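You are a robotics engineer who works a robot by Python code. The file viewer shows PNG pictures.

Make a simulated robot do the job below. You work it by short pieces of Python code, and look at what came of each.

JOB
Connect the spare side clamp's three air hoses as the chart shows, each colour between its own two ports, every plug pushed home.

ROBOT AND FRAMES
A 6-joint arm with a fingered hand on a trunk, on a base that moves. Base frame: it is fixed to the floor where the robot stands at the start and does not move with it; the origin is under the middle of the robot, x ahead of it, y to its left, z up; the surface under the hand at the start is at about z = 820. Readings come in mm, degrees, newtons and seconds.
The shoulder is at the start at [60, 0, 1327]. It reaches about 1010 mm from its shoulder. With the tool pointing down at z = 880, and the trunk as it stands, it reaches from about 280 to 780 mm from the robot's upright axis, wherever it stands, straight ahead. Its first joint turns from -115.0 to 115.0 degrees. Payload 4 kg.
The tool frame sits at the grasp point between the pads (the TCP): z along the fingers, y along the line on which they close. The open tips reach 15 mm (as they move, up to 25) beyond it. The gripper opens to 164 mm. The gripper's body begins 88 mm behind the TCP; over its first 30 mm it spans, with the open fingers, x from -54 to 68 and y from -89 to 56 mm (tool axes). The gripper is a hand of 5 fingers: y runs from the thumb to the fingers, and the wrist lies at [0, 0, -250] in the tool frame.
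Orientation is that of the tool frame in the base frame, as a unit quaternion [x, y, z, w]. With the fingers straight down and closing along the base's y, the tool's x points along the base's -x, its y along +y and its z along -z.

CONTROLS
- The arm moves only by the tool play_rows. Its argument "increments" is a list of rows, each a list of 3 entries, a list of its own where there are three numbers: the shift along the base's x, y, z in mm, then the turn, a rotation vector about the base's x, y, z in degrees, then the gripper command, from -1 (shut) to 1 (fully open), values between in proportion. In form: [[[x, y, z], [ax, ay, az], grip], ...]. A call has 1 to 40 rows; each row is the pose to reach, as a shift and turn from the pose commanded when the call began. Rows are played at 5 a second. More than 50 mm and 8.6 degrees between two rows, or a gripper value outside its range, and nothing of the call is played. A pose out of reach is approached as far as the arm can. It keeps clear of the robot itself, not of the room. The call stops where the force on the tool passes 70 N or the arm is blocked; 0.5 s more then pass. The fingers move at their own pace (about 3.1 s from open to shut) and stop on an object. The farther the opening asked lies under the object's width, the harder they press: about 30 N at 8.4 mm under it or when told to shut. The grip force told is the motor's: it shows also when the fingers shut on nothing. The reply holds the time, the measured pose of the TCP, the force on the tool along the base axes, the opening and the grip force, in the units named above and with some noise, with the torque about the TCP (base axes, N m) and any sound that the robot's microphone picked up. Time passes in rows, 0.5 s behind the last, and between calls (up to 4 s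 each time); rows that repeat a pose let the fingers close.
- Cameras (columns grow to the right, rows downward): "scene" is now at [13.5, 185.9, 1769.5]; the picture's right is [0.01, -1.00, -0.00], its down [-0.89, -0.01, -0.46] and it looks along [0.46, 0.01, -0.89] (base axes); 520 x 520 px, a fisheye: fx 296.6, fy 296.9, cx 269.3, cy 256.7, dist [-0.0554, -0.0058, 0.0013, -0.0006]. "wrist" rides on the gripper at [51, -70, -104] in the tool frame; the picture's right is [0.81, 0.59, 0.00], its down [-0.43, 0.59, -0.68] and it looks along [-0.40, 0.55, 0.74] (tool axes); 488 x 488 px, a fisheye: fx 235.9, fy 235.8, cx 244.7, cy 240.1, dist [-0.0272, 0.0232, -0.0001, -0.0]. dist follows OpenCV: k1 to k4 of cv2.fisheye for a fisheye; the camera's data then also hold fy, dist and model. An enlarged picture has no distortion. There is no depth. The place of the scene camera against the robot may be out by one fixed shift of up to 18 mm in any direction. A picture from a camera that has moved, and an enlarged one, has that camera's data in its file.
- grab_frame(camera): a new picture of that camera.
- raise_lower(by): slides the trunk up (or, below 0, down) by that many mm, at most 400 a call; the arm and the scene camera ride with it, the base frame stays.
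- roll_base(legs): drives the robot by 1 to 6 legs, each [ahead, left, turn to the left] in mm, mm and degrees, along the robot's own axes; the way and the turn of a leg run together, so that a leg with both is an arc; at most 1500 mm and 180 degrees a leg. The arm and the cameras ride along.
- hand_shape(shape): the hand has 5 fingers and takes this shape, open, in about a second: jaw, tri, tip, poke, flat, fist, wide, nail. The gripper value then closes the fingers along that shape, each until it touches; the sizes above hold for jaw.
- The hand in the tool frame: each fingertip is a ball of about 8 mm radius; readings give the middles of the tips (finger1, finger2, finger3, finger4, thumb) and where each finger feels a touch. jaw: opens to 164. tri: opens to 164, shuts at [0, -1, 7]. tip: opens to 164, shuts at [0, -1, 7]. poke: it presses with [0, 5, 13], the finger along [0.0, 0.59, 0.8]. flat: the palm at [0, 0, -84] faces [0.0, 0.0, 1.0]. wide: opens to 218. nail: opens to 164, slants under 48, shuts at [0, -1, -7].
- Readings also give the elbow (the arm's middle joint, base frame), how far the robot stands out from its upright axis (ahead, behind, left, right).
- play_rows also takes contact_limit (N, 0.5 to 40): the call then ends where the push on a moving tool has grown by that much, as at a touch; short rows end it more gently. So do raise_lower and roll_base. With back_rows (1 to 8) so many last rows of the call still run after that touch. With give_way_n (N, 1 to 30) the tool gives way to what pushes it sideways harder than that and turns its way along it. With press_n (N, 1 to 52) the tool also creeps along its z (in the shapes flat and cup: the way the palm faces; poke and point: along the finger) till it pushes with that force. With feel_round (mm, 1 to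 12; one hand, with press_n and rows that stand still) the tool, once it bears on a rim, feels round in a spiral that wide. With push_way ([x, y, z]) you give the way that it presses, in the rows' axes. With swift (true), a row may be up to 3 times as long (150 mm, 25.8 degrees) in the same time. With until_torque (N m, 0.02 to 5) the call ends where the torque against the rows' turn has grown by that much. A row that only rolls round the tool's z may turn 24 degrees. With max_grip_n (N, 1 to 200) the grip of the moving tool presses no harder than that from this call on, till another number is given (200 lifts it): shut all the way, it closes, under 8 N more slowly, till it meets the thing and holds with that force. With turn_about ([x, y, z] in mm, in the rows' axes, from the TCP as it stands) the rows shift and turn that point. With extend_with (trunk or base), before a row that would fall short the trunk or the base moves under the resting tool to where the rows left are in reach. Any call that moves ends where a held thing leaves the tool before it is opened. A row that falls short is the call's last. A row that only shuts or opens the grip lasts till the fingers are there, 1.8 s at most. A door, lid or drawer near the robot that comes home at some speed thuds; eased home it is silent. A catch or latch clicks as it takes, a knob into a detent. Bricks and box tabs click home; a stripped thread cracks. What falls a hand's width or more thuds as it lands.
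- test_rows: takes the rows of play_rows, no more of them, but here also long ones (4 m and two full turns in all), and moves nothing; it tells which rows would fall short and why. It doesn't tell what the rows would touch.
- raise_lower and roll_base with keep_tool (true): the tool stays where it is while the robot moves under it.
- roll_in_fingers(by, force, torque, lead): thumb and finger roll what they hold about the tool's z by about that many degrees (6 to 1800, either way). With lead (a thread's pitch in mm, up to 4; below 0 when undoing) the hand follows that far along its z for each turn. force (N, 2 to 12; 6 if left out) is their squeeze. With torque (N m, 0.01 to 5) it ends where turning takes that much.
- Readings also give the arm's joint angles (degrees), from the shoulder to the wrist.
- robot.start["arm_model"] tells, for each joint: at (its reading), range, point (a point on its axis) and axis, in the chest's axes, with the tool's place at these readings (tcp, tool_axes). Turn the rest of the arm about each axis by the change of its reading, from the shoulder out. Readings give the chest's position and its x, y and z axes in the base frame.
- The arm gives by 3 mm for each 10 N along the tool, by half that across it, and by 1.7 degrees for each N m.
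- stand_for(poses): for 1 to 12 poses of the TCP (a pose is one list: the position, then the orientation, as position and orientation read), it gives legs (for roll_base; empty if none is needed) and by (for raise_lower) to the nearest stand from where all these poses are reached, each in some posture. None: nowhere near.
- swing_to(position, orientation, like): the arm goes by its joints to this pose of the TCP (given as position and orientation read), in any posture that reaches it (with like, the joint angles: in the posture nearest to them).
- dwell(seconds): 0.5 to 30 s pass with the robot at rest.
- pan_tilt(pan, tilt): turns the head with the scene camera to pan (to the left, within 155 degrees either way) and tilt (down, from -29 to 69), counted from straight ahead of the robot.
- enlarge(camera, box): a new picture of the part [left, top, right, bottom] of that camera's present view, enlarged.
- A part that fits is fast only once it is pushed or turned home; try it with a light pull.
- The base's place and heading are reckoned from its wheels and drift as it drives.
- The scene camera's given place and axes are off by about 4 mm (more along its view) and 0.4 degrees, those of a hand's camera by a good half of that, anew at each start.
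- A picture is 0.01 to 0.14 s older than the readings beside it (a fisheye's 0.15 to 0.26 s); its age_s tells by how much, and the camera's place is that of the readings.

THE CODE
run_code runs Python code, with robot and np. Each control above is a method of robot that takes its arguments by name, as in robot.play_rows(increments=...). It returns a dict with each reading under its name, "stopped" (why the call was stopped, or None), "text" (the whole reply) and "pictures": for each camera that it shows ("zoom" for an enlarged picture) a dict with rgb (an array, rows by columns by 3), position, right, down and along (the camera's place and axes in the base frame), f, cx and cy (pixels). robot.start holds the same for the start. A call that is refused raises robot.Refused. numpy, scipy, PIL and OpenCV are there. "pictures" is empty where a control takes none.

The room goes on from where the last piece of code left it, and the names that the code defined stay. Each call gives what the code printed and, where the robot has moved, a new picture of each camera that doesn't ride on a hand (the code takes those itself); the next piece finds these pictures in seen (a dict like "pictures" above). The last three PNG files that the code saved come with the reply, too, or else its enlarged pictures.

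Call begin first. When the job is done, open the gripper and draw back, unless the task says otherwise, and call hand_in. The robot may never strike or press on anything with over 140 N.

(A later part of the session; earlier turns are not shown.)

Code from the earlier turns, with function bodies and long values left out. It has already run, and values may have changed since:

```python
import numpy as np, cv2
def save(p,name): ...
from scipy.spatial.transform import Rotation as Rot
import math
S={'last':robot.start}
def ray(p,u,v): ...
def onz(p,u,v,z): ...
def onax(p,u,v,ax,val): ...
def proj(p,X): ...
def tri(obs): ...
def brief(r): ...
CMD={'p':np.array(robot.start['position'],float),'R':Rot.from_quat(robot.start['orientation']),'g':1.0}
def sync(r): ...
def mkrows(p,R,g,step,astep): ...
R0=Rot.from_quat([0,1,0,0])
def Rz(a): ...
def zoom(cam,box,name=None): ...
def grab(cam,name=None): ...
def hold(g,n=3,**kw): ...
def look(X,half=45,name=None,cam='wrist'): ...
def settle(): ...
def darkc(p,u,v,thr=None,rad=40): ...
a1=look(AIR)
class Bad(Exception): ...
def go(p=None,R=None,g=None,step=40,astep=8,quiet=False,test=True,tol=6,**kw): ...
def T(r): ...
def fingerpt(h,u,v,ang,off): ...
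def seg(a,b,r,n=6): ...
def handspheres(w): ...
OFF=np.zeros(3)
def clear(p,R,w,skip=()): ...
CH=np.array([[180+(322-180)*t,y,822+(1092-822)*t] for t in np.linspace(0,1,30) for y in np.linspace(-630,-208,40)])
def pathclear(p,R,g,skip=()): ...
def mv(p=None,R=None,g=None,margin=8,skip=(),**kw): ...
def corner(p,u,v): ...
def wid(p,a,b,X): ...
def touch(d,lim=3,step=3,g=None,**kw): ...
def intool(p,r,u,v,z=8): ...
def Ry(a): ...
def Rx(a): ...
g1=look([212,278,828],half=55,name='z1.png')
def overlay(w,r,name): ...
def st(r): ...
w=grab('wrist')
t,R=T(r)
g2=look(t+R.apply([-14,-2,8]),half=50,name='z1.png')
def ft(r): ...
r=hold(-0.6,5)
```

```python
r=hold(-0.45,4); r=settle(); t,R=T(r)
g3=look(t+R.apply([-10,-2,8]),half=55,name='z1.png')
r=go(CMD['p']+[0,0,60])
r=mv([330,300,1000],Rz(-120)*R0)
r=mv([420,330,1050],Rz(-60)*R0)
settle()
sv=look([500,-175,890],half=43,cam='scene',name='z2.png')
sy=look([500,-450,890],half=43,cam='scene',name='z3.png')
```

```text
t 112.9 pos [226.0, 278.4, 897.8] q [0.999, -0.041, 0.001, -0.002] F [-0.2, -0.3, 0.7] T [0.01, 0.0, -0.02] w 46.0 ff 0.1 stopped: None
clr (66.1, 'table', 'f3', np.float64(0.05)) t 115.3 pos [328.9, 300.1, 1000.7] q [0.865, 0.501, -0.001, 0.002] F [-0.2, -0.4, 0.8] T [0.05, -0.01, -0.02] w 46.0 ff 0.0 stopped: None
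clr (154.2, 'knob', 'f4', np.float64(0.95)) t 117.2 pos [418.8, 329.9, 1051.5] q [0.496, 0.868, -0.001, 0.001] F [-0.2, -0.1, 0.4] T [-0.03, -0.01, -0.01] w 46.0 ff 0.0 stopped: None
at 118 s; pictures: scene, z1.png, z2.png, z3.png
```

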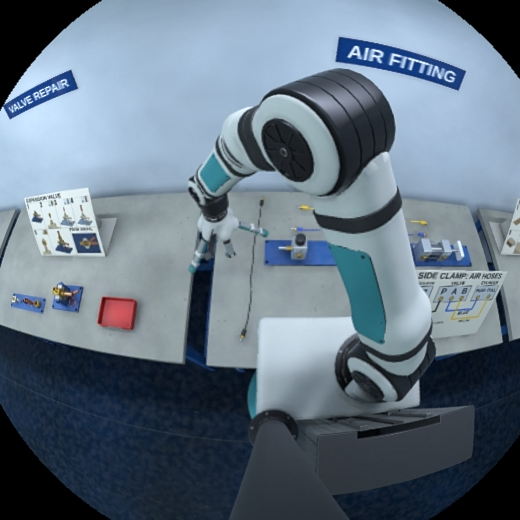

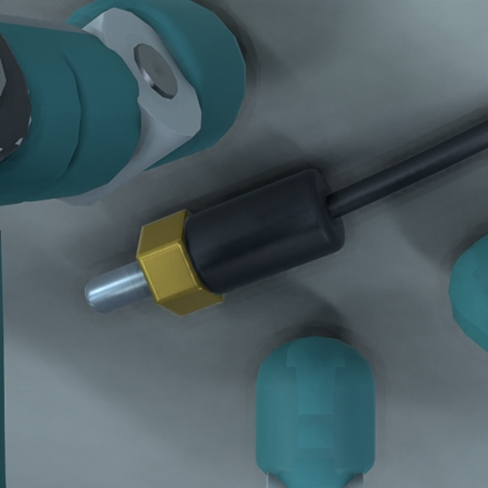

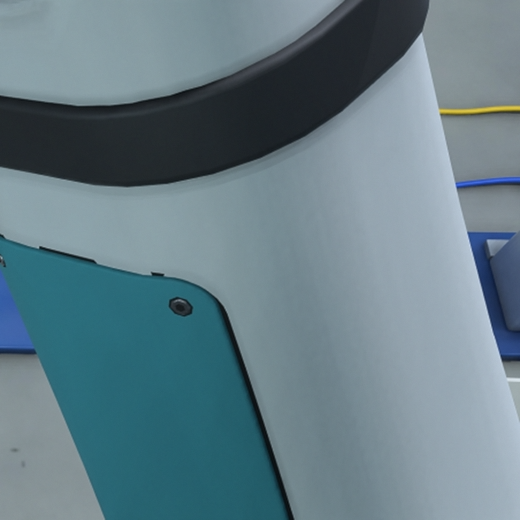

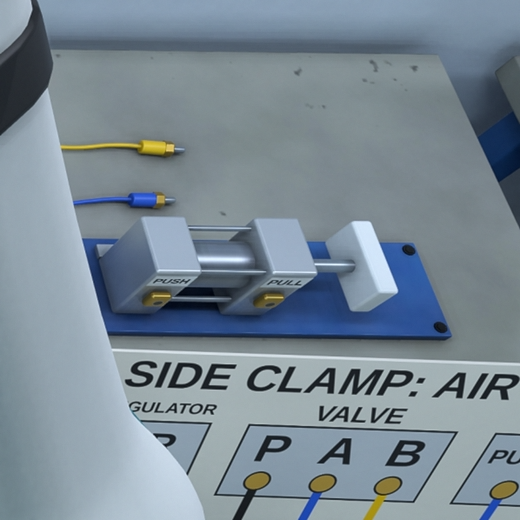

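```python
PORT=dict(AIR=[474,91,877.],P=[472,-120,878.],A=[472,-174,878.],B=[472,-227,878.],PUSH=[474,-390,877.],PULL=[474,-488,877.])
PORT={k:np.array(v) for k,v in PORT.items()}
def viewpose(X,R,tp):  # put X at tool point tp
    return np.array(X)-R.apply(tp)
VW=[]
def snap(names,half=41):
    r=settle(); out=[]
    for n in names:
        z=look(PORT[n],half=half); VW.append(dict(n=n,p=z,r=r)); out.append(z['rgb'])
    return out
ims=[]
r=mv([430,80,1000],R0,g=0.6)
r=mv(viewpose(PORT['AIR'],R0,[-75,45,85]),R0); ims+=snap(['AIR'])
R=Rz(-80)*R0; r=mv(viewpose(PORT['AIR'],R,[-20,80,90]),R); ims+=snap(['AIR'])
R=Rz(-115)*R0; r=mv(viewpose(PORT['AIR'],R,[10,60,90]),R); ims+=snap(['AIR'])
r=mv(viewpose(PORT['P'],R,[0,40,85]),R); ims+=snap(['P','A','B'])
save(np.vstack([np.hstack(ims[:3]),np.hstack(ims[3:])]),'z1.png')
```

```text
clr (52.2, 'knob', 'f3', np.float64(1.0)) t 119.9 pos [429.6, 79.7, 1003.3] q [-0.003, 1.0, -0.002, 0.002] F [0.0, -0.1, 0.3] T [-0.04, 0.0, 0.02] w 127.9 ff 0.0 stopped: None
clr (37.8, 'knob', 'f3', np.float64(0.71)) t 120.7 pos [399.2, 45.8, 965.3] q [-0.002, 1.0, -0.002, 0.002] F [0.2, -1.5, 0.4] T [0.0, 0.04, 0.03] w 128.0 ff 0.1 stopped: None
clr (19.2, 'knob', 'f3', np.float64(0.59)) t 123.8 pos [389.8, 95.1, 967.9] q [0.643, 0.766, -0.001, -0.001] F [0.1, 0.7, 0.5] T [0.04, 0.0, 0.01] w 128.0 ff 0.0 stopped: None
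clr (12.2, 'knob', 'f2', np.float64(1.0)) t 125.6 pos [414.8, 107.0, 968.6] q [0.843, 0.539, -0.003, 0.001] F [0.0, 0.2, -0.8] T [0.0, 0.03, -0.03] w 128.0 ff 0.1 stopped: None
Traceback (most recent call last):
  File "code29", line 17, in <module>
    r=mv(viewpose(PORT['P'],R,[0,40,85]),R); ims+=snap(['P','A','B'])
  File "code15", line 45, in mv
    if c[0]<margin: raise Bad('clearance %s'%(c,))
                    ^^^^^^^^^^^^^^^^^^^^^^^^^^^^^^
Bad: clearance (7.6, 'knob', 'f2', np.float64(0.23))
at 126 s; pictures: scene, 194_zoom.png, 199_zoom.png, 204_zoom.png
```

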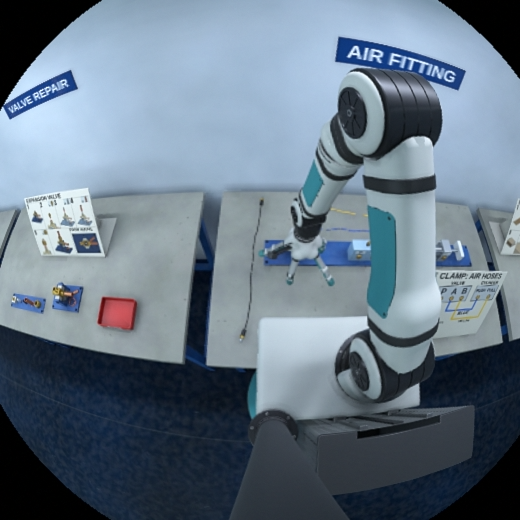

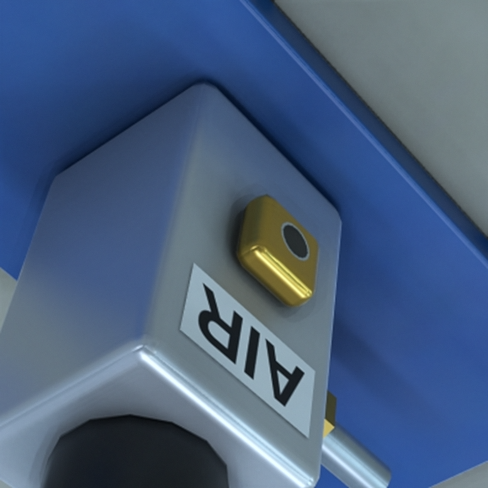

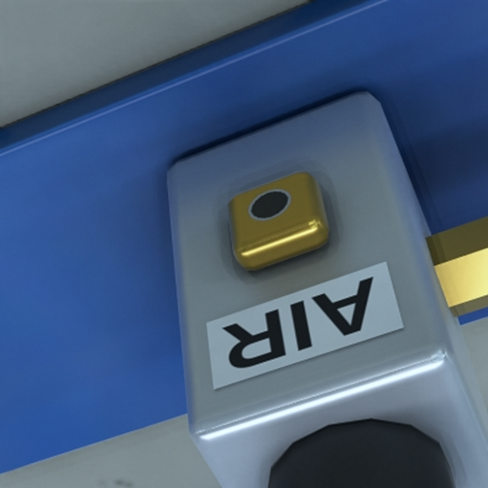

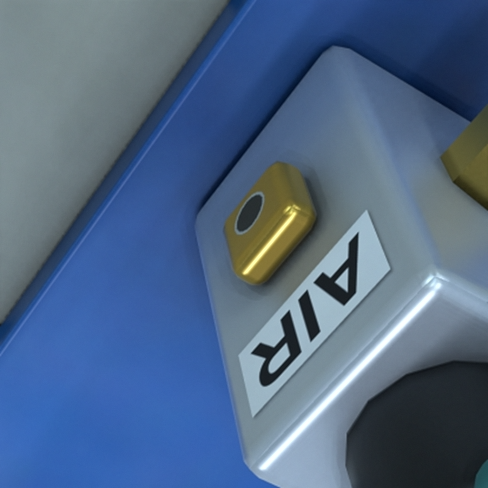

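```python
ims=[]
r=mv([405,60,990])
R=Rz(-115)*R0;r=mv([420,-105,970],R); ims+=snap(['P','A','B'])
R=Rz(-75)*R0;r=mv([415,-120,965],R); ims+=snap(['P','A','B'])
r=mv([440,-150,975],Rz(-40)*R0)
r=mv([450,-230,975],R0); ims+=snap(['P','A','B'])
save(np.vstack([np.hstack(ims[:3]),np.hstack(ims[3:6]),np.hstack(ims[6:])]),'z1.png')
```

```text
clr (13.2, 'knob', 'f2', np.float64(0.17)) t 127.0 pos [405.9, 60.4, 989.0] q [0.842, 0.54, -0.002, 0.0] F [0.2, -0.4, 0.0] T [0.0, 0.03, 0.0] w 128.0 ff 0.1 stopped: None
clr (33.5, 'knob', 'f2', np.float64(0.05)) t 129.1 pos [418.3, -105.5, 968.6] q [0.842, 0.54, -0.002, 0.0] F [0.2, 1.3, -0.1] T [0.0, -0.03, 0.01] w 128.0 ff 0.0 stopped: None
clr (19.0, 'm1', 'f3', np.float64(1.0)) t 131.3 pos [414.6, -120.2, 965.1] q [0.607, 0.794, -0.002, 0.002] F [0.1, 0.4, 0.4] T [0.0, -0.03, 0.0] w 128.0 ff 0.2 stopped: None
clr (18.6, 'm1', 'f3', np.float64(0.08)) t 133.2 pos [440.1, -149.6, 975.2] q [0.34, 0.94, -0.001, 0.0] F [0.2, -0.4, -0.4] T [0.0, 0.01, 0.0] w 128.0 ff 0.0 stopped: None
clr (10.3, 'chart', 'cam', np.float64(0.15)) t 135.1 pos [451.8, -230.5, 976.0] q [-0.003, 1.0, -0.002, 0.002] F [-0.3, 0.5, -0.8] T [0.0, 0.04, 0.01] w 128.0 ff 0.1 stopped: None
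at 136 s; pictures: scene, z1.png
```

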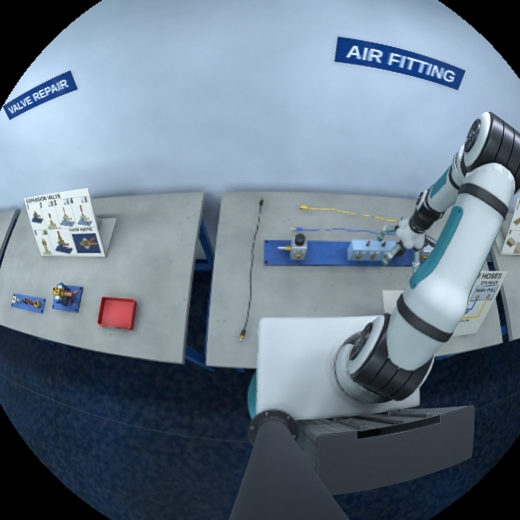

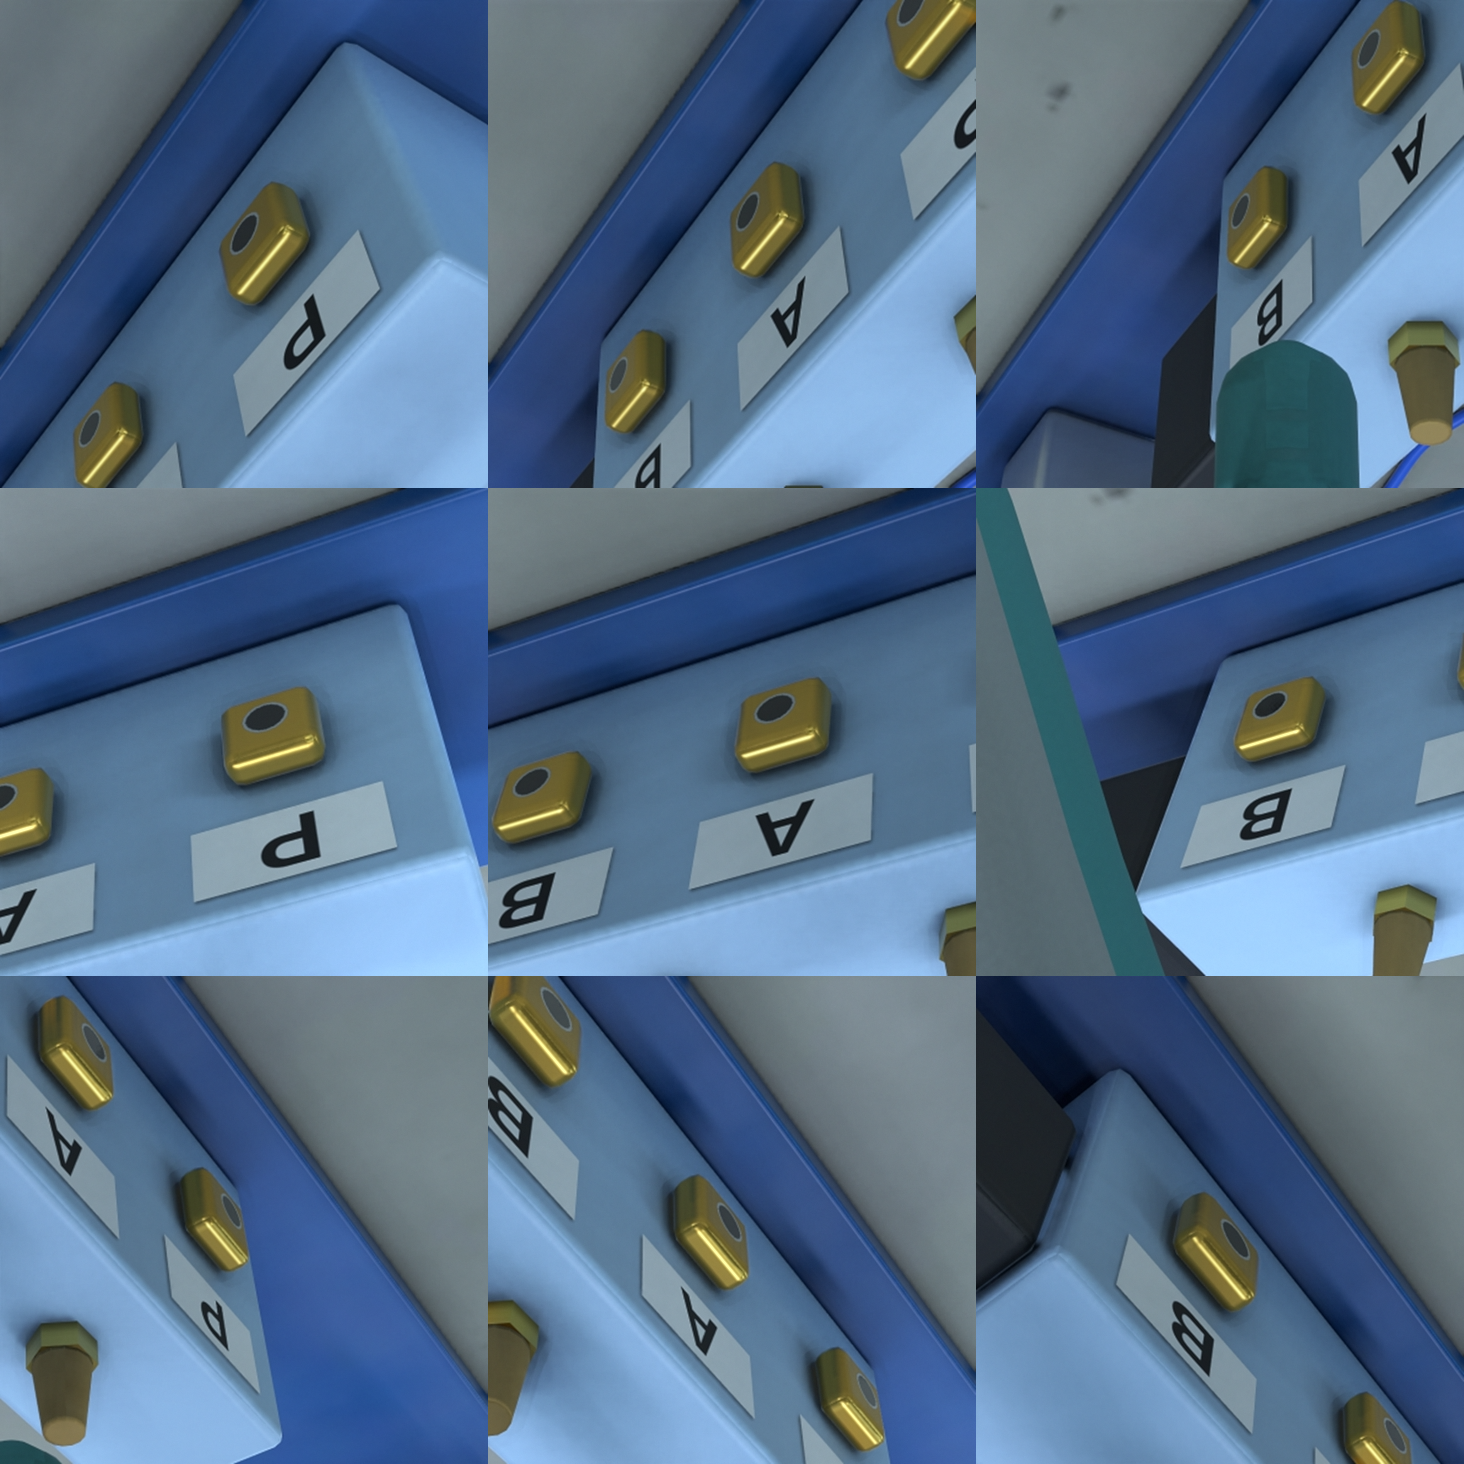

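```python
ims=[]
r=mv([445,-430,975],R0); ims+=snap(['PUSH'])
wc1=grab('wrist')
r=mv([445,-520,975],R0); ims+=snap(['PUSH','PULL'])
r=mv([510,-480,985],R0)
R=Rz(-120)*R0
r=mv([510,-460,985],R)
r=mv([440,-460,975],R); ims+=snap(['PULL'])
wc2=grab('wrist')
r=mv([440,-360,975],R); ims+=snap(['PUSH','PULL'])
wc3=grab('wrist')
save(np.vstack([np.hstack(ims[:3]),np.hstack(ims[3:6])]),'z1.png')
save(np.hstack([wc1['rgb'],wc2['rgb'],wc3['rgb']]),'z2.png')
```

```text
clr (26.6, 'm2', 'f3', np.float64(0.16)) t 137.4 pos [444.7, -426.8, 974.8] q [-0.003, 1.0, -0.001, 0.002] F [0.3, -1.5, -0.8] T [0.0, 0.01, -0.02] w 128.0 ff 0.1 stopped: None
clr (41.5, 'cyl', 'f3', np.float64(0.09)) t 139.1 pos [440.5, -518.5, 975.6] q [-0.003, 1.0, -0.001, 0.002] F [-0.5, 0.5, -0.4] T [0.0, 0.0, 0.01] w 128.0 ff 0.1 stopped: None
clr (42.6, 'cyl', 'f3', np.float64(0.11)) t 140.5 pos [506.8, -481.3, 984.4] q [-0.003, 1.0, -0.002, 0.0] F [-0.7, 0.6, -0.3] T [0.05, -0.02, 0.03] w 128.0 ff 0.0 stopped: None
clr (51.5, 'cyl', 'th', np.float64(0.02)) t 143.9 pos [507.8, -460.3, 985.3] q [0.866, 0.501, -0.002, -0.002] F [0.1, 0.2, -0.1] T [-0.01, -0.04, -0.03] w 128.0 ff 0.0 stopped: None
clr (41.5, 'cyl', 'f2', np.float64(1.0)) t 144.8 pos [437.4, -461.0, 975.1] q [0.865, 0.502, -0.001, -0.002] F [-0.7, -0.4, 0.0] T [-0.04, -0.01, 0.02] w 128.0 ff 0.1 stopped: None
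clr (41.5, 'cyl', 'f2', np.float64(0.08)) t 146.3 pos [438.0, -359.4, 974.8] q [0.865, 0.502, -0.003, 0.0] F [0.3, -0.2, 1.0] T [0.01, 0.01, 0.0] w 128.0 ff 0.1 stopped: None
at 147 s; pictures: scene, z1.png, z2.png
```

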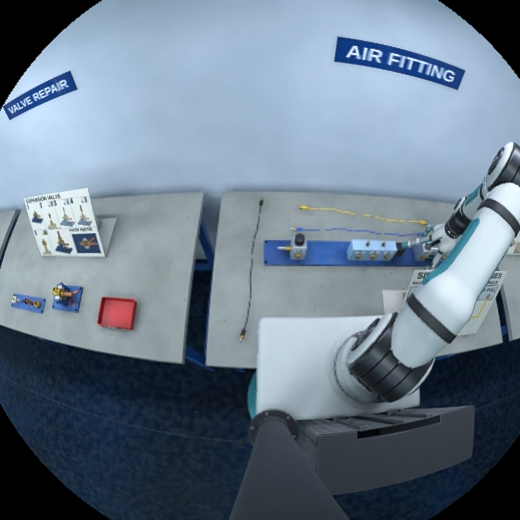

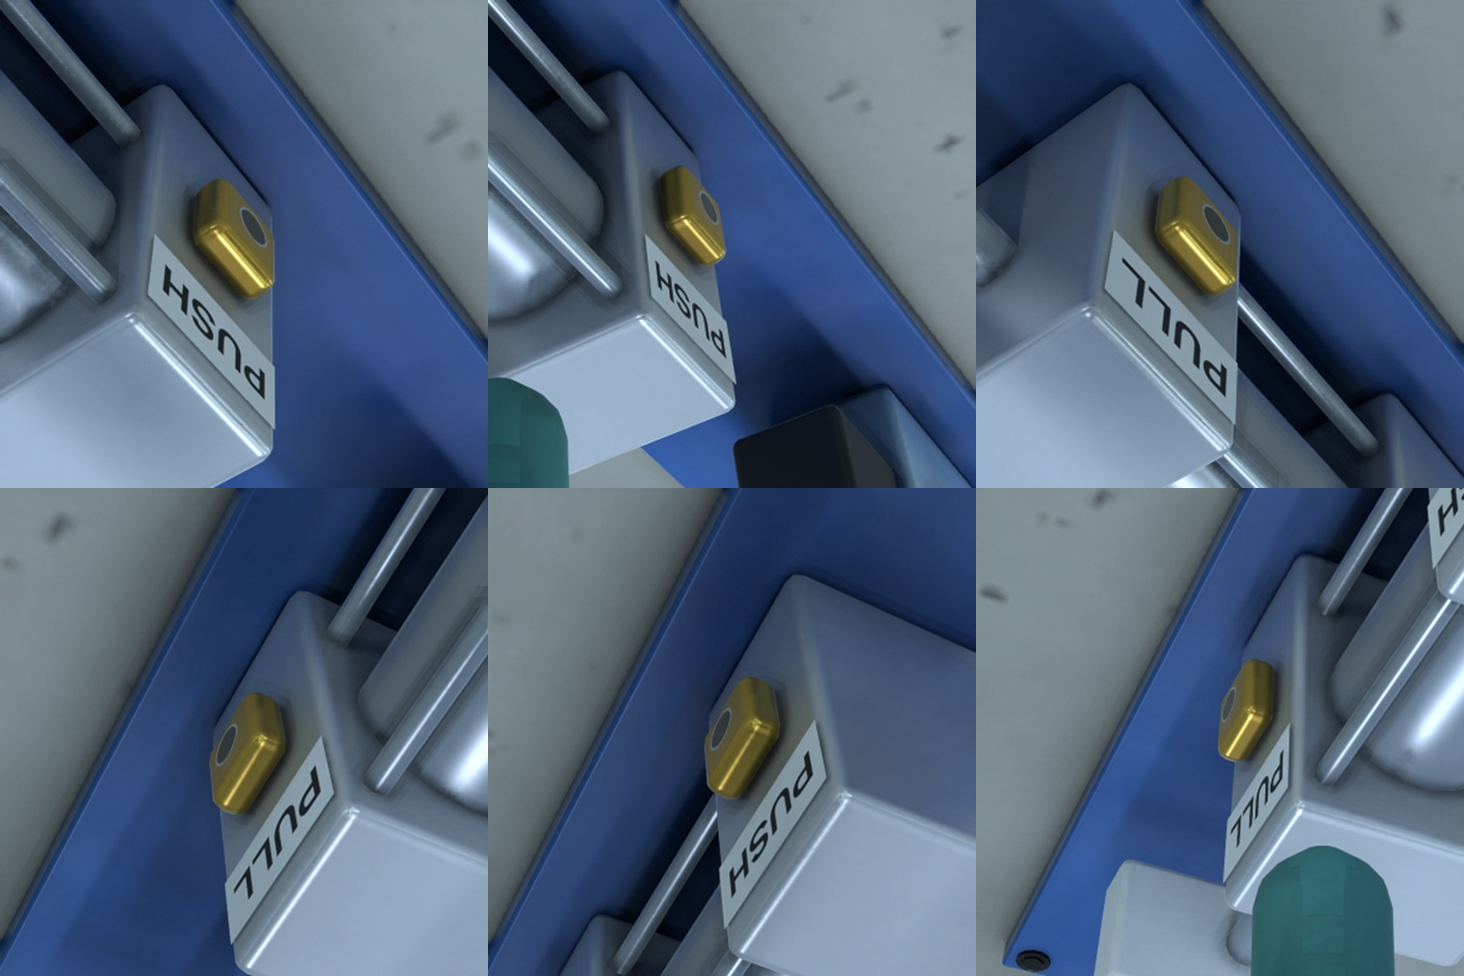

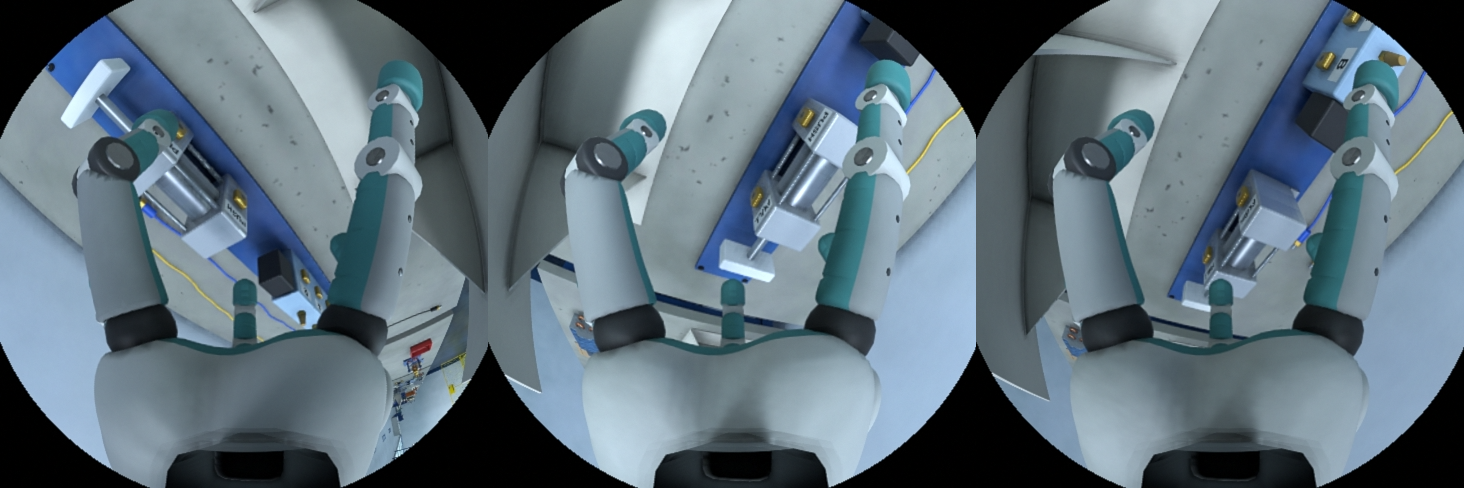

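```python
from scipy.optimize import least_squares
np.set_printoptions(precision=2,suppress=True)
seeds=[(295,241),(269,205),(249,212),
 (244,233),(747-488,211),(1241-976,210),(265,717-488),(773-488,708-488),(1270-976,705-488),(231,1212-976),(730-488,1221-976),(1236-976,1238-976),
 (254,227),(710-488,209),(1216-976,224),(226,744-488),(720-488,728-488),(1230-976,704-488)]
print(len(VW),[v['n'] for v in VW])
for v,s in zip(VW,seeds):
    c=darkc(v['p'],*s,rad=26); v['uv']=c[:2]; print(v['n'],s,np.round(c,1))
c=darkc(a1,308,224,rad=26); print(c)
CAL=np.zeros(6)
def corr(p,r,cal=None):
    cal=CAL if cal is None else cal
    t,R=T(r); q=dict(p); dR=Rot.from_rotvec(R.apply(cal[3:]),degrees=True)
    q['position']=np.array(p['position'])+R.apply(cal[:3])
    for k in ('right','down','along'): q[k]=dR.apply(p[k])
    return q
names=list(PORT)
def res(x):
    cal=x[:6]; out=[]
    for v in VW:
        X=x[6+3*names.index(v['n']):][:3]; o,d=ray(corr(v['p'],v['r'],cal),*v['uv']); e=(X-o)-d*((X-o)@d); out+=list(e/0.5)
    return np.r_[out,cal[:3]/2.0,cal[3:]/0.25]
x0=np.r_[np.zeros(6),np.concatenate([PORT[n] for n in names])]
for n in names: print(n,tri([(v['p'],*v['uv']) for v in VW if v['n']==n]))
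s=least_squares(res,x0); print('cal',s.x[:6]); print(dict(zip(names,s.x[6:].reshape(-1,3)))); print(np.linalg.norm(s.fun[:-6].reshape(-1,3),axis=1)*0.5)
print('sd',np.sqrt(np.diag(np.linalg.inv(s.jac.T@s.jac))))
```

```text
18 ['AIR', 'AIR', 'AIR', 'P', 'A', 'B', 'P', 'A', 'B', 'P', 'A', 'B', 'PUSH', 'PUSH', 'PULL', 'PULL', 'PUSH', 'PULL']
AIR (295, 241) [294.9 240.9 450. ]
AIR (269, 205) [269.2 204.3 658. ]
AIR (249, 212) [249.1 212.6 492. ]
P (244, 233) [243.7 233.2 483. ]
A (259, 211) [259.2 211.  381. ]
B (265, 210) [264.  210.5 272. ]
P (265, 229) [264.6 228.8 676. ]
A (285, 220) [286.2 219.8 593. ]
B (294, 217) [293.7 216.5 408. ]
P (231, 236) [ 240.4  230.9 1018. ]
A (242, 245) [241.2 245.6 317. ]
B (260, 262) [259.1 263.  395. ]
PUSH (254, 227) [253.  226.5 387. ]
PUSH (222, 209) [220.6 207.3 237. ]
PULL (240, 224) [239.9 223.5 410. ]
PULL (226, 256) [ 217.2  251.5 1050. ]
PUSH (232, 240) [ 223.5  235.6 1097. ]
PULL (254, 216) [ 243.8  212.7 1072. ]
(np.float64(307.34790874524714), np.float64(224.17110266159696), 526)
AIR (array([472.97,  98.41, 868.61]), [1.02, 0.51, 1.3])
P (array([ 472.66, -116.15,  870.38]), [1.19, 0.99, 1.44])
A (array([ 473.88, -169.91,  869.35]), [0.93, 1.05, 0.34])
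B (array([ 473.9 , -223.54,  869.17]), [0.97, 1.05, 0.34])
PUSH (array([ 473.28, -391.34,  868.  ]), [1.65, 1.76, 0.97])
PULL (array([ 473.07, -491.42,  868.13]), [1.05, 1.17, 1.44])
cal [ 1.66 -3.91 -0.11  0.03 -0.1  -0.29]
{'AIR': array([474.23,  98.85, 862.2 ]), 'P': array([ 472.31, -115.42,  865.23]), 'A': array([ 473.81, -170.55,  864.32]), 'B': array([ 474.06, -225.52,  864.28]), 'PUSH': array([ 473.11, -391.08,  862.72]), 'PULL': array([ 473.06, -492.09,  862.83])}
[0.29 0.46 0.68 1.21 0.64 0.73 0.5  0.57 0.6  1.5  0.29 0.33 0.61 1.13
 1.36 0.4  1.2  0.96]
sd [0.93 0.91 2.   0.21 0.21 0.18 0.6  0.36 2.73 0.42 0.39 2.53 0.4  0.38
 2.51 0.45 0.53 2.54 0.35 0.39 2.57 0.35 0.4  2.58]
at 147 s; pictures: none, as the robot has not moved
```

```python
def darkc(p,u,v,rad=30,d=14):
    im=p['rgb'].astype(float); g=cv2.GaussianBlur(im[...,:2].mean(2),(0,0),0.8)
    u=int(round(u));v=int(round(v)); base=np.median(g[v-2:v+3,u-2:u+3])
    m=(g<base+d).astype(np.uint8); yy,xx=np.mgrid[:m.shape[0],:m.shape[1]]; m[(xx-u)**2+(yy-v)**2>rad**2]=0
    n,lab=cv2.connectedComponents(m,connectivity=4); k=lab==lab[v,u]
    return xx[k].mean(),yy[k].mean(),int(k.sum())
for v,s_ in zip(VW,seeds):
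    c=darkc(v['p'],*s_,rad=26,d=10); v['uv']=c[:2] if np.hypot(c[0]-s_[0],c[1]-s_[1])<3 else s_; print(v['n'],s_,np.round(c,1))
for n in names: print(n,tri([(v['p'],*v['uv']) for v in VW if v['n']==n]))
s=least_squares(res,x0); print('cal',s.x[:6]); print(dict(zip(names,s.x[6:].reshape(-1,3)))); print(np.linalg.norm(s.fun[:-6].reshape(-1,3),axis=1)*0.5)
CAL=s.x[:6].copy()
def C(i): return corr(VW[i]['p'],VW[i]['r'])
print('reg top front R',tri([(C(0),138,349),(C(1),197,438),(C(2),256,473)]))
print('reg top front L',tri([(C(0),317,487),(C(1),447,355),(C(2),437,277)]))
print('reg foot R',tri([(C(0),203,83),(C(1),168,163),(C(2),196,214)]))
print('valve top front L',tri([(C(3),439,258),(C(6),472,853-488),(C(9),280,1440-976)]))
print('valve foot L',tri([(C(3),346,42),(C(6),400,605-488)]))
print('valve top front R',tri([(C(8),1140-976,912-488),(C(11),1053-976,1253-976)]))
print('label B',tri([(C(8),1181-976,868-488),(C(11),1116-976,1283-976)]),tri([(C(8),1345-976,765-488),(C(11),1256-976,1380-976),(C(5),1312-976,237)]))
print('push top R',tri([(C(12),134,316),(C(13),641-488,315),(C(16),737-488,960-488)]))
print('push top L',tri([(C(12),270,455),(C(13),734-488,405),(C(16),845-488,796-488)]))
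print('pull top R',tri([(C(14),1092-976,309),(C(15),240,968-488)]))
print('pull top L',tri([(C(14),1230-976,447),(C(15),352,811-488)]))
```

```text
AIR (295, 241) [294.8 240.8 413. ]
AIR (269, 205) [269.2 204.3 605. ]
AIR (249, 212) [249.1 212.6 448. ]
P (244, 233) [243.8 233.1 441. ]
A (259, 211) [259.2 211.  331. ]
B (265, 210) [264.  210.8 229. ]
P (265, 229) [264.7 228.8 621. ]
A (285, 220) [286.2 219.8 540. ]
B (294, 217) [293.7 216.5 376. ]
P (231, 236) [230.9 234.8 183. ]
A (242, 245) [241.1 245.6 262. ]
B (260, 262) [259. 263. 334.]
PUSH (254, 227) [253.1 226.7 329. ]
PUSH (222, 209) [220.6 207.4 184. ]
PULL (240, 224) [239.9 223.6 352. ]
PULL (226, 256) [225.9 256.4 295. ]
PUSH (232, 240) [232.3 240.9 283. ]
PULL (254, 216) [252.1 216.3 151. ]
AIR (array([472.98,  98.4 , 868.58]), [1.03, 0.51, 1.3])
P (array([ 473.83, -116.32,  869.61]), [0.87, 0.99, 0.29])
A (array([ 473.9 , -169.91,  869.32]), [0.93, 1.06, 0.33])
B (array([ 473.9 , -223.55,  869.2 ]), [1.01, 1.08, 0.35])
PUSH (array([ 473.9 , -391.3 ,  868.17]), [1.84, 1.46, 0.64])
PULL (array([ 474.39, -491.38,  868.3 ]), [0.5, 1.41, 1.1])
cal [ 1.53 -4.15  0.01  0.25 -0.02 -0.34]
{'AIR': array([474.53,  98.71, 859.84]), 'P': array([ 473.51, -115.67,  862.3 ]), 'A': array([ 473.8 , -170.9 ,  862.26]), 'B': array([ 474.07, -226.14,  862.29]), 'PUSH': array([ 473.81, -391.17,  860.74]), 'PULL': array([ 474.36, -492.32,  860.84])}
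[0.06 0.5  0.46 0.48 0.44 0.5  0.45 0.44 0.48 0.1  0.08 0.05 0.49 0.56
 0.43 0.05 0.23 0.42]
reg top front R (array([486.06,  75.35, 904.2 ]), [0.02, 0.63, 0.63])
reg top front L (array([484.21, 122.74, 904.56]), [0.37, 0.52, 0.82])
reg foot R (array([485.08,  75.36, 819.56]), [1.25, 0.92, 0.34])
valve top front L (array([483.08, -86.52, 902.99]), [0.82, 0.89, 0.28])
valve foot L (array([482.81, -86.3 , 824.21]), [0.44, 0.44])
valve top front R (array([ 485.27, -254.86,  903.53]), [0.91, 0.91])
label B (array([ 482.37, -243.89,  897.86]), [0.04, 0.04]) (array([ 482.03, -207.91,  880.82]), [0.66, 0.08, 0.72])
push top R (array([ 484.14, -410.36,  902.82]), [1.19, 0.89, 0.72])
push top L (array([ 483.64, -372.19,  902.  ]), [0.81, 0.65, 0.62])
pull top R (array([ 484.32, -510.7 ,  902.6 ]), [0.05, 0.05])
pull top L (array([ 484.41, -473.38,  901.91]), [0.35, 0.35])
at 147 s; pictures: none, as the robot has not moved
```

```python
r=mv([512,-391,985],R); r=mv([512,-391,985],R0,g=-0.85); r=hold(-0.85,8)
r=settle(); wt=grab('wrist'); ct=look([512,-391,905],half=60,name='z1.png'); rct=r
r=mv([512,-389,942]); r=touch([0,0,-30],lim=2,step=1.5); st(r); zc_top=r['position'][2]-15
r=go(CMD['p']+[0,0,45])
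r=mv([503,-108,975]); r=settle(); vt=look([503,-108,905],half=60,name='z2.png'); rvt=r
r=mv([503,-102,942],margin=3); r=touch([0,0,-30],lim=2,step=1.5); st(r); zv_top=r['position'][2]-15
r=go(CMD['p']+[0,0,60]); print(zc_top,zv_top)
```

```text
clr (42.8, 'cyl', 'f3', np.float64(0.11)) t 147.6 pos [512.9, -391.2, 985.5] q [0.864, 0.503, -0.003, -0.004] F [-0.2, 0.2, 0.9] T [-0.04, 0.01, 0.0] w 128.0 ff 0.0 stopped: None
clr (51.5, 'cyl', 'f3', np.float64(0.02)) t 151.0 pos [511.8, -390.7, 985.0] q [-0.004, 1.0, 0.0, 0.0] F [0.8, 0.0, 0.5] T [0.03, -0.03, 0.0] w 12.3 ff 0.1 stopped: None
clr (8.5, 'cyl', 'f2', np.float64(1.0)) t 154.0 pos [512.1, -388.4, 942.8] q [-0.002, 1.0, 0.001, -0.001] F [0.6, -0.6, 0.7] T [-0.02, 0.0, -0.02] w 12.3 ff 0.2 stopped: None
t 156.9 pos [510.8, -390.1, 927.8] q [-0.002, 1.0, 0.0, -0.001] F [0.4, -0.6, 0.9] T [0.03, 0.0, 0.0] w 12.4 ff 0.1 stopped: stopped in row 12: the force on the tool changed by as much as was asked; the commanded pose now lies on the row's line, as far along as the tool got
time: 156.9 | position: [510.8, -390.1, 927.8] | orientation: [-0.002, 1.0, 0.0, -0.001] | force: [0.4, -0.6, 0.9] | torque: [0.03, 0.0, 0.0] | gripper_width: 12.4 | finger_force: 0.1 | shape: tri | fingertips: [[110.3, -35.9, -9.4], [8.1, 11.1, 7.3], [-7.9, 11.2, 7.0], [-110.9, -36.1, -9.1], [-0.4, -13.5, 5.8]] | touch: [-, [9.0, 8.7, 15.9], -, -, -] | 
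t 157.8 pos [511.6, -388.9, 972.9] q [-0.002, 1.0, 0.0, -0.001] F [-0.1, -0.3, 0.4] T [0.01, 0.01, 0.03] w 12.4 ff 0.0 stopped: None
clr (25.6, 'm2', 'f2', np.float64(0.6)) t 160.1 pos [502.8, -105.5, 979.2] q [-0.002, 1.0, -0.001, -0.001] F [0.7, -0.2, -0.4] T [0.02, -0.01, 0.02] w 12.4 ff 0.0 stopped: None
clr (10.6, 'm1', 'th', np.float64(1.0)) t 161.3 pos [504.1, -100.3, 941.2] q [-0.002, 1.0, 0.0, -0.002] F [0.2, -0.4, -0.6] T [0.02, 0.0, 0.02] w 12.4 ff 0.0 stopped: None
t 164.2 pos [502.9, -101.2, 927.3] q [-0.002, 1.0, 0.0, -0.001] F [0.3, 0.0, 0.3] T [0.03, 0.02, 0.02] w 12.5 ff 0.1 stopped: stopped in row 12: the force on the tool changed by as much as was asked; the commanded pose now lies on the row's line, as far along as the tool got
time: 164.2 | position: [502.9, -101.2, 927.3] | orientation: [-0.002, 1.0, 0.0, -0.001] | force: [0.3, 0.0, 0.3] | torque: [0.03, 0.02, 0.02] | gripper_width: 12.5 | finger_force: 0.1 | shape: tri | fingertips: [[110.9, -36.4, -9.6], [7.4, 11.9, 7.1], [-8.1, 11.1, 5.5], [-110.9, -36.1, -9.1], [-0.4, -13.5, 5.8]] | 
t 165.1 pos [503.1, -99.0, 988.7] q [-0.002, 1.0, -0.001, -0.001] F [0.6, 0.2, 1.4] T [0.02, 0.02, -0.03] w 12.5 ff 0.0 stopped: None
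912.8 912.3
at 165 s; pictures: scene, z1.png, z2.png
```

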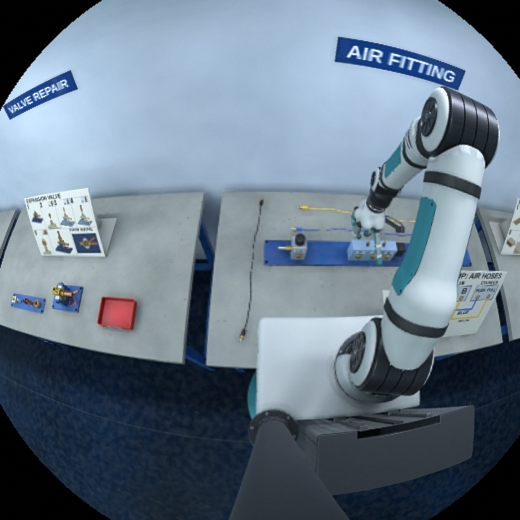

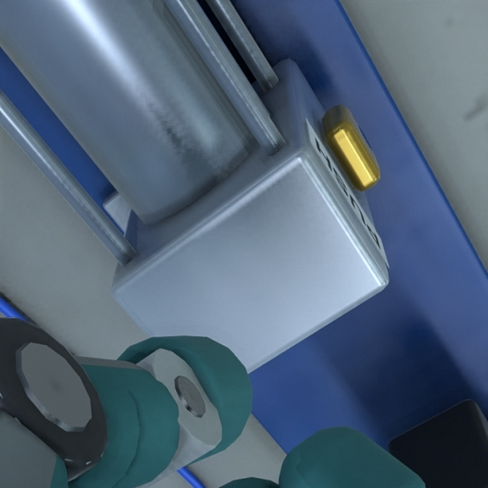

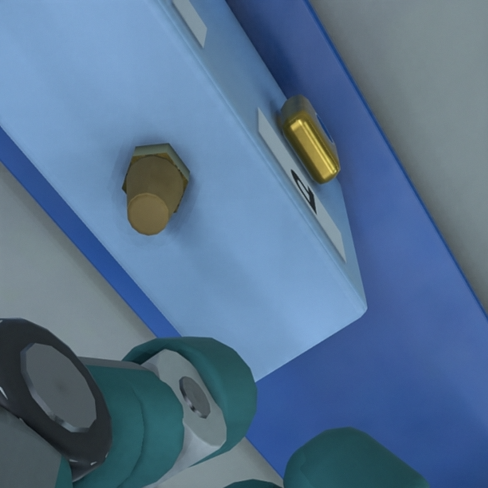

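```python
def res2(x):
    return np.r_[res(x),(x[6:].reshape(-1,3)[:,2]-869.7)/0.7]
s=least_squares(res2,x0); print('cal',s.x[:6]); print(dict(zip(names,s.x[6:].reshape(-1,3)))); print(np.linalg.norm(s.fun[:54].reshape(-1,3),axis=1)*0.5)
CAL=s.x[:6].copy(); PORT=dict(zip(names,s.x[6:].reshape(-1,3).copy()))
print('valve top front L',tri([(C(3),439,258),(C(6),472,853-488),(C(9),280,1440-976)]))
print('reg top front L',tri([(C(0),317,487),(C(1),447,355),(C(2),437,277)]))
print('push top R',tri([(C(12),134,316),(C(13),641-488,315),(C(16),737-488,960-488)]))
c=corr(ct,rct); print('cap',onz(c,303,154,911),onz(c,389,283,911),onz(c,112,291,911),'rod back',onz(c,125,254,903),onz(c,272,145,903))
c=corr(vt,rvt); print('valve',onz(c,367,310,911),onz(c,0,127,911),onz(c,178,335,911),'muffler',onz(c,157,180,913))
print(onz(corr(a1,VW[0]['r']),0,0,900)*0, 'reg back',onz(C(0),0,430,912),'knob',onz(C(1),365,420,914))
print('solenoid',onz(C(13),836-488,405,895),onz(C(13),736-488,441,895))
```

```text
cal [ 1.18 -3.67 -4.77 -0.   -0.21 -0.38]
{'AIR': array([473.5 ,  98.57, 869.08]), 'P': array([ 473.58, -115.98,  870.02]), 'A': array([ 473.95, -170.75,  869.98]), 'B': array([ 474.27, -225.53,  870.05]), 'PUSH': array([ 473.72, -391.39,  869.2 ]), 'PULL': array([ 474.3 , -492.09,  869.29])}
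[0.34 0.63 0.42 0.57 0.62 0.75 0.49 0.55 0.57 0.13 0.02 0.1  0.73 0.92
 0.33 0.27 0.25 0.49]
valve top front L (array([482.87, -87.01, 910.38]), [0.82, 0.97, 0.27])
reg top front L (array([483.4 , 122.37, 912.32]), [0.34, 0.5, 0.78])
push top R (array([ 484.04, -410.29,  910.24]), [1.44, 1.11, 0.77])
cap [ 485.29 -409.96  911.  ] [ 484.4 -373.6  911. ] [ 539.34 -410.11  911.  ] rod back [ 533.83 -413.05  903.  ] [ 490.91 -413.1   903.  ]
valve [484.08 -87.95 911.  ] [ 524.93 -166.44  911.  ] [ 524.88 -108.71  911.  ] muffler [ 504.95 -140.3   913.  ]
[0. 0. 0.] reg back [520.84  76.16 912.  ] knob [490.82 105.48 914.  ]
solenoid [ 471.49 -341.63  895.  ] [ 497.7  -342.29  895.  ]
at 165 s; pictures: none, as the robot has not moved
```

```python
BOX={'table':[100,800,-820,392,700,821],'plate':[463,568,-615,218,810,831],
 'reg':[484,532,75,123,820,912],'sup':[497,519,123,180,858,882],
 'valve':[483.5,525,-255,-87,820,912],'m1':[497,511,-150,-136,900,934],'m2':[497,511,-205,-191,900,934],'sol':[487,522,-303,-255,850,897],
 'cap1':[484,540,-410.5,-372,820,912],'cap2':[484,540,-511,-473,820,912],'barrel':[490,534,-473,-410,845,893],'rodF':[487,493,-473,-410,900,906],'rodB':[531,537,-473,-410,900,906],
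 'prod':[505,519,-555,-511,862,878],'pad':[478,546,-575,-550,835,905],
 'cbase':[170,372,-630,-208,810,826],'wall':[815,900,-2000,2000,0,3000]}
for i,(a,b) in enumerate([(18,7),(13,13),(7,18)]): BOX['knob%d'%i]=[508-a,508+a,99-b,99+b,900,942]
for n,X in PORT.items(): BOX['port'+n]=[474,484,X[1]-10,X[1]+10,X[2]-10,X[2]+10]
FF={'v':0}
def handspheres(w):
    sp=[];names=[]
    for nm,ang in [('f2',54),('f3',126),('th',270)]:
        rt=(w/2+9) if nm=='th' else (w/2+8)*(1.0+0.1*max(0,(100-w))/84)
        rt=min(rt,91)
        u=np.array([math.cos(math.radians(ang)),math.sin(math.radians(ang)),0])
        k=np.array([48,-85.]); tp=np.array([rt,7.]); L1=55;L2=49
        d=np.linalg.norm(tp-k); d=min(d,L1+L2-.01); a=(L1**2-L2**2+d*d)/(2*d); h=math.sqrt(max(L1**2-a*a,0)); e=(tp-k)/np.linalg.norm(tp-k); m=k+a*e+h*np.array([e[1],-e[0]])
        f=lambda q:u*q[0]+np.array([0,0,q[1]])
        s=seg(f(k),f(m),9,10)+seg(f(m),f(tp),8.3,10); sp+=s; names+=[nm]*len(s)
    v=FF['v']; I=lambda a:np.array([np.interp(v,[0,5,12],c) for c in zip(*a)])
    tp=I([(112,-36.5,-10),(104,-34,-3.5),(88.5,-29,5)]); dj=I([(99,-32,-24),(95,-31,-21),(87,-28,-16)]); mj=I([(81,-26,-47.6),(80,-26,-46),(77,-25,-43)])
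    for nm,sx in [('f1',1),('f4',-1)]:
        m=np.array([sx,1,1]); s=seg(m*[46,-15,-85],m*mj,9,10)+seg(m*mj,m*dj,8.5,6)+seg(m*dj,m*tp,8.3,5); sp+=s; names+=[nm]*len(s)
    s=seg([0,0,-135],[0,0,-140],58,2)+seg([0,0,-170],[0,0,-200],42,3)+seg([0,0,-240],[0,0,-255],50,2); sp+=s; names+=['palm']*len(s)
    s=seg([55,-76,-114],[30,-40,-135],20,4); sp+=s; names+=['cam']*len(s)
    return np.array(sp),names
def elbow(W):
    ch=np.array(S['last']['chest position']); h=W[:2]-ch[:2]; rr=np.linalg.norm(h); u=h/rr
    sh=np.array([60,0.]); w2=np.array([rr,W[2]-ch[2]]); d=np.linalg.norm(w2-sh); L1=355;L2=408; d=min(d,L1+L2-.1)
    a=(L1**2-L2**2+d*d)/(2*d); hh=math.sqrt(max(L1**2-a*a,0)); e=(w2-sh)/np.linalg.norm(w2-sh); m=sh+a*e+hh*np.array([-e[1],e[0]])
    return np.r_[ch[:2]+u*m[0],ch[2]+m[1]]
def clear(p,R,w,skip=()):
    sp,names=handspheres(w); X=R.apply(sp[:,:3])+p; rr=sp[:,3]; out=[]
    W=p+R.apply([0,0,-250]); E=elbow(W); fa=np.array(seg(W,W+(E-W)*0.5,52,8)); X=np.vstack([X,fa[:,:3]])-OFF; rr=np.r_[rr,fa[:,3]]; names=names+['arm']*8
    for n,b in BOX.items():
        if n in skip: continue
        lo=np.array(b[0::2]);hi=np.array(b[1::2]); q=np.maximum(lo-X,X-hi)
        d=np.linalg.norm(np.maximum(q,0),axis=1)+np.minimum(q.max(1),0)-rr; i=d.argmin(); out.append((round(float(d[i]),1),n,names[i]))
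    d=np.min(np.linalg.norm(X[:,None]-CH[None],axis=2),axis=1)-rr-4; i=d.argmin(); out.append((round(float(d[i]),1),'chart',names[i]))
    return sorted(out)
r=S['last']; t,R=T(r); print(elbow(t+R.apply([0,0,-250])),r['elbow'])
def Rins(pitch,roll,yaw=0,flip=False):
    return Rz(yaw)*Rx(-roll)*Ry(-pitch)*(Rz(-180) if flip else Rz(0))*R0
print(Rins(10,20).apply([0,0,-1]))
def scan(n,tail=8,ff=4,flip=False,ps=(0,5,10,15,20),rs=(-20,-10,0,10,20,30)):
    FF['v']=ff; sg=-1 if flip else 1
    for pt in ps:
        row=[]
        for rl in rs:
            R=Rins(pt,rl,0,flip); g=R.apply([0,-1.7,8]); 
            c=[min(clear(PORT[n]-[29-tail+b,0,0]-g,R,7,('port'+n,))[0] for b in bs) for bs in [(14,),(0,)]]
            row.append('%5.0f %-6s%-3s/%4.0f %-6s%-3s'%(c[0]+c[1]))
        print(pt,'|'.join(row))
    FF['v']=0
for n in ['P','A']: print(n); scan(n,rs=(0,10,20,30))
for n in ['AIR','B','PULL','PUSH']: print(n); scan(n,rs=(-20,-10,0,15),ps=(0,5,10,15))
print('PUSH flip'); scan('PUSH',flip=True,rs=(-10,0,10,20),ps=(0,5,10))
```

```text
[ 295.75  -57.72 1587.41] [296.3, -54.3, 1585.5]
[-0.17  0.34  0.93]
P
0    -9 m1    f4 /   1 valve f3 |   -5 valve f4 /   3 valve f3 |   -3 valve f4 /   5 valve f3 |   -2 valve f4 /   6 valve f3 
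5    -8 m1    f4 /   1 m1    f4 |   -3 valve f4 /   6 valve f3 |   -1 valve f4 /   7 valve f3 |   -0 valve f4 /   8 valve f3 
10    -7 m1    f4 /   1 m1    f4 |   -2 m1    f4 /   6 m1    f4 |    2 valve f4 /   9 valve f3 |    3 valve f4 /  10 valve f3 
15    -7 m1    f4 /   2 m1    f4 |   -3 m1    f4 /   6 m1    f4 |    5 valve f4 /  11 valve f3 |    6 valve f4 /  12 valve f3 
20    -6 m1    f4 /   2 m1    f4 |   -3 m1    f4 /   6 m1    f4 |    7 m1    f4 /  14 valve f3 |   10 valve f4 /  14 valve f3 
A
0    -8 m2    f4 /  -5 valve f3 |   -5 valve f4 /  -5 valve f3 |   -3 valve f4 /  -5 valve f3 |   -2 m1    f4 /  -6 portP f3 
5    -8 m2    f4 /  -1 valve f3 |   -3 valve f4 /  -1 valve f3 |   -1 valve f4 /  -1 valve f3 |   -1 m1    f4 /  -6 portP f3 
10    -7 m2    f4 /   1 m2    f4 |   -2 m2    f4 /   2 valve f3 |    2 valve f4 /   2 valve f3 |    1 m1    f4 /  -3 portP f3 
15    -7 m2    f4 /   2 m2    f4 |   -3 m2    f4 /   6 valve f3 |    5 valve f4 /   5 portP f3 |    3 m1    f4 /   0 portP f3 
20    -5 m2    f4 /   2 m2    f4 |   -2 m2    f4 /   6 m2    f4 |    7 m2    f4 /   7 portP f3 |    5 m1    f4 /   3 portP f3 
AIR
0     6 reg   f4 /  -1 reg   f3 |    2 reg   f4 /  -1 reg   f3 |   -7 knob2 f4 /  -6 knob2 f4 |  -16 knob1 f4 / -12 knob0 f4 
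5     8 reg   f4 /   2 reg   f3 |    3 reg   f4 /   2 reg   f3 |   -6 knob2 f4 /  -6 knob2 f4 |  -14 knob1 f4 / -10 knob0 f4 
10    11 reg   f4 /   6 reg   f3 |    5 reg   f4 /   5 reg   f3 |   -4 knob2 f4 /  -4 knob2 f4 |  -13 knob1 f4 / -10 knob0 f4 
15    13 reg   f4 /  10 reg   f3 |    7 reg   f4 /   8 reg   f4 |   -2 knob2 f4 /  -2 knob2 f4 |  -12 knob1 f4 /  -8 knob0 f4 
B
0    -2 sol   f4 /  -2 valve f3 |   -4 valve f4 /  -4 valve f3 |   -6 valve f4 /  -5 valve f3 |   -3 valve f4 /  -6 valve f3 
5    -1 sol   f4 /   2 valve f3 |   -3 valve f4 /  -0 valve f3 |   -5 valve f4 /  -2 valve f3 |   -1 valve f4 /  -2 valve f3 
10     0 sol   f4 /   5 valve f3 |   -1 valve f4 /   4 valve f3 |   -3 valve f4 /   2 valve f3 |    1 valve f4 /   2 valve f3 
15    -4 chart arm/   8 valve f3 |    0 chart arm/   7 valve f4 |   -0 valve f4 /   6 valve f3 |    4 valve f4 /   6 valve f3 
PULL
0     9 cap2  f4 /  -1 cap2  f3 |    6 cap2  f4 /   1 rodF  f3 |   -1 cap2  f4 /  -2 rodF  f3 |   -9 cap2  f4 /  -5 cap2  f4 
5     7 pad   f4 /   2 cap2  f3 |    8 cap2  f4 /   5 cap2  f3 |    1 cap2  f4 /   1 cap2  f4 |   -7 cap2  f4 /  -2 cap2  f4 
10     6 pad   f4 /   5 cap2  f3 |    9 cap2  f4 /   7 cap2  f3 |    2 cap2  f4 /   3 cap2  f4 |   -6 cap2  f4 /  -0 cap2  f4 
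15    -4 chart arm/   4 pad   f4 |   -0 chart arm/  10 cap2  f3 |    1 chart arm/   5 cap2  f4 |   -4 cap2  f4 /   3 cap2  f4 
PUSH
0   -10 barrelf4 /  -8 rodB  f4 |   -8 barrelf4 /  -5 rodB  f4 |   -9 rodB  f4 /  -3 rodB  f4 |   -9 cap1  f4 /  -5 cap1  f4 
5    -8 barrelf4 /  -7 rodB  f4 |   -9 rodB  f4 /  -4 rodB  f4 |  -11 rodB  f4 /  -1 rodB  f4 |   -8 rodB  f4 /  -3 cap1  f4 
10    -7 barrelf4 /  -7 rodB  f4 |  -10 rodB  f4 /  -3 rodB  f4 |   -8 rodB  f4 /   1 rodB  f4 |   -6 cap1  f4 /  -1 cap1  f4 
15    -8 rodB  f4 /  -5 rodB  f4 |   -8 rodB  f4 /  -0 rodB  f4 |   -5 rodB  f4 /   4 rodB  f4 |   -4 cap1  f4 /   2 cap1  f4 
PUSH flip
0    -7 cap1  f1 /  -6 cap1  f1 |   -1 cap1  f1 /  -1 cap1  f1 |    6 cap1  f1 /   2 rodF  f2 |    8 cap1  f1 /  -1 cap1  f2 
5    -5 cap1  f1 /  -4 cap1  f1 |    1 cap1  f1 /   1 cap1  f1 |    7 cap1  f1 /   5 cap1  f2 |   11 cap1  f1 /   2 cap1  f2 
10    -4 cap1  f1 /  -1 cap1  f1 |    2 cap1  f1 /   2 cap1  f1 |    9 cap1  f1 /   8 cap1  f2 |   14 cap1  f1 /   6 cap1  f2
at 165 s; pictures: none, as the robot has not moved
```

```python
r=mv([480,40,1060],g=-0.45)
r=mv([400,280,1020],Rz(-90)*R0)
r=mv([260,280,930],Rz(-175)*R0)
r=robot.raise_lower(by=-40); sync(r)
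r=mv([232,282,862],Rz(-178)*R0)
def shot(tp=(-12,-2,30),half=50,name='z1.png'):
    r=settle(); t,R=T(r); z=look(t+R.apply(tp),half=half,name=name); S['shot']=(z,r); return corr(z,r)
k=shot(); print(S['last']['joint angles'])
```

```text
clr (42.7, 'm1', 'th', np.float64(0.05)) t 166.6 pos [478.9, 43.2, 1060.8] q [-0.002, 1.0, -0.001, -0.001] F [-0.1, -0.1, -0.7] T [0.0, -0.02, 0.02] w 45.7 ff 0.2 stopped: None
clr (92.2, 'knob1', 'f3', np.float64(0.31)) t 169.5 pos [401.3, 282.3, 1020.9] q [0.707, 0.707, -0.001, 0.004] F [-0.4, -0.1, -0.4] T [-0.01, 0.05, 0.0] w 45.7 ff 0.1 stopped: None
clr (93.7, 'table', 'f2', np.float64(1.0)) t 172.2 pos [258.1, 279.2, 930.6] q [0.999, 0.043, -0.001, 0.0] F [0.7, 0.2, 0.2] T [0.04, 0.01, 0.02] w 45.7 ff 0.0 stopped: None
clr (25.7, 'table', 'f2', np.float64(1.0)) t 174.0 pos [229.7, 282.5, 863.8] q [1.0, 0.017, -0.001, 0.001] F [0.0, -0.3, -0.2] T [-0.04, 0.0, 0.0] w 45.7 ff 0.0 stopped: None
[-58.7, 43.6, 0.0, 134.1, 4.0, 2.4, 142.9]
at 174 s; pictures: scene, z1.png
```

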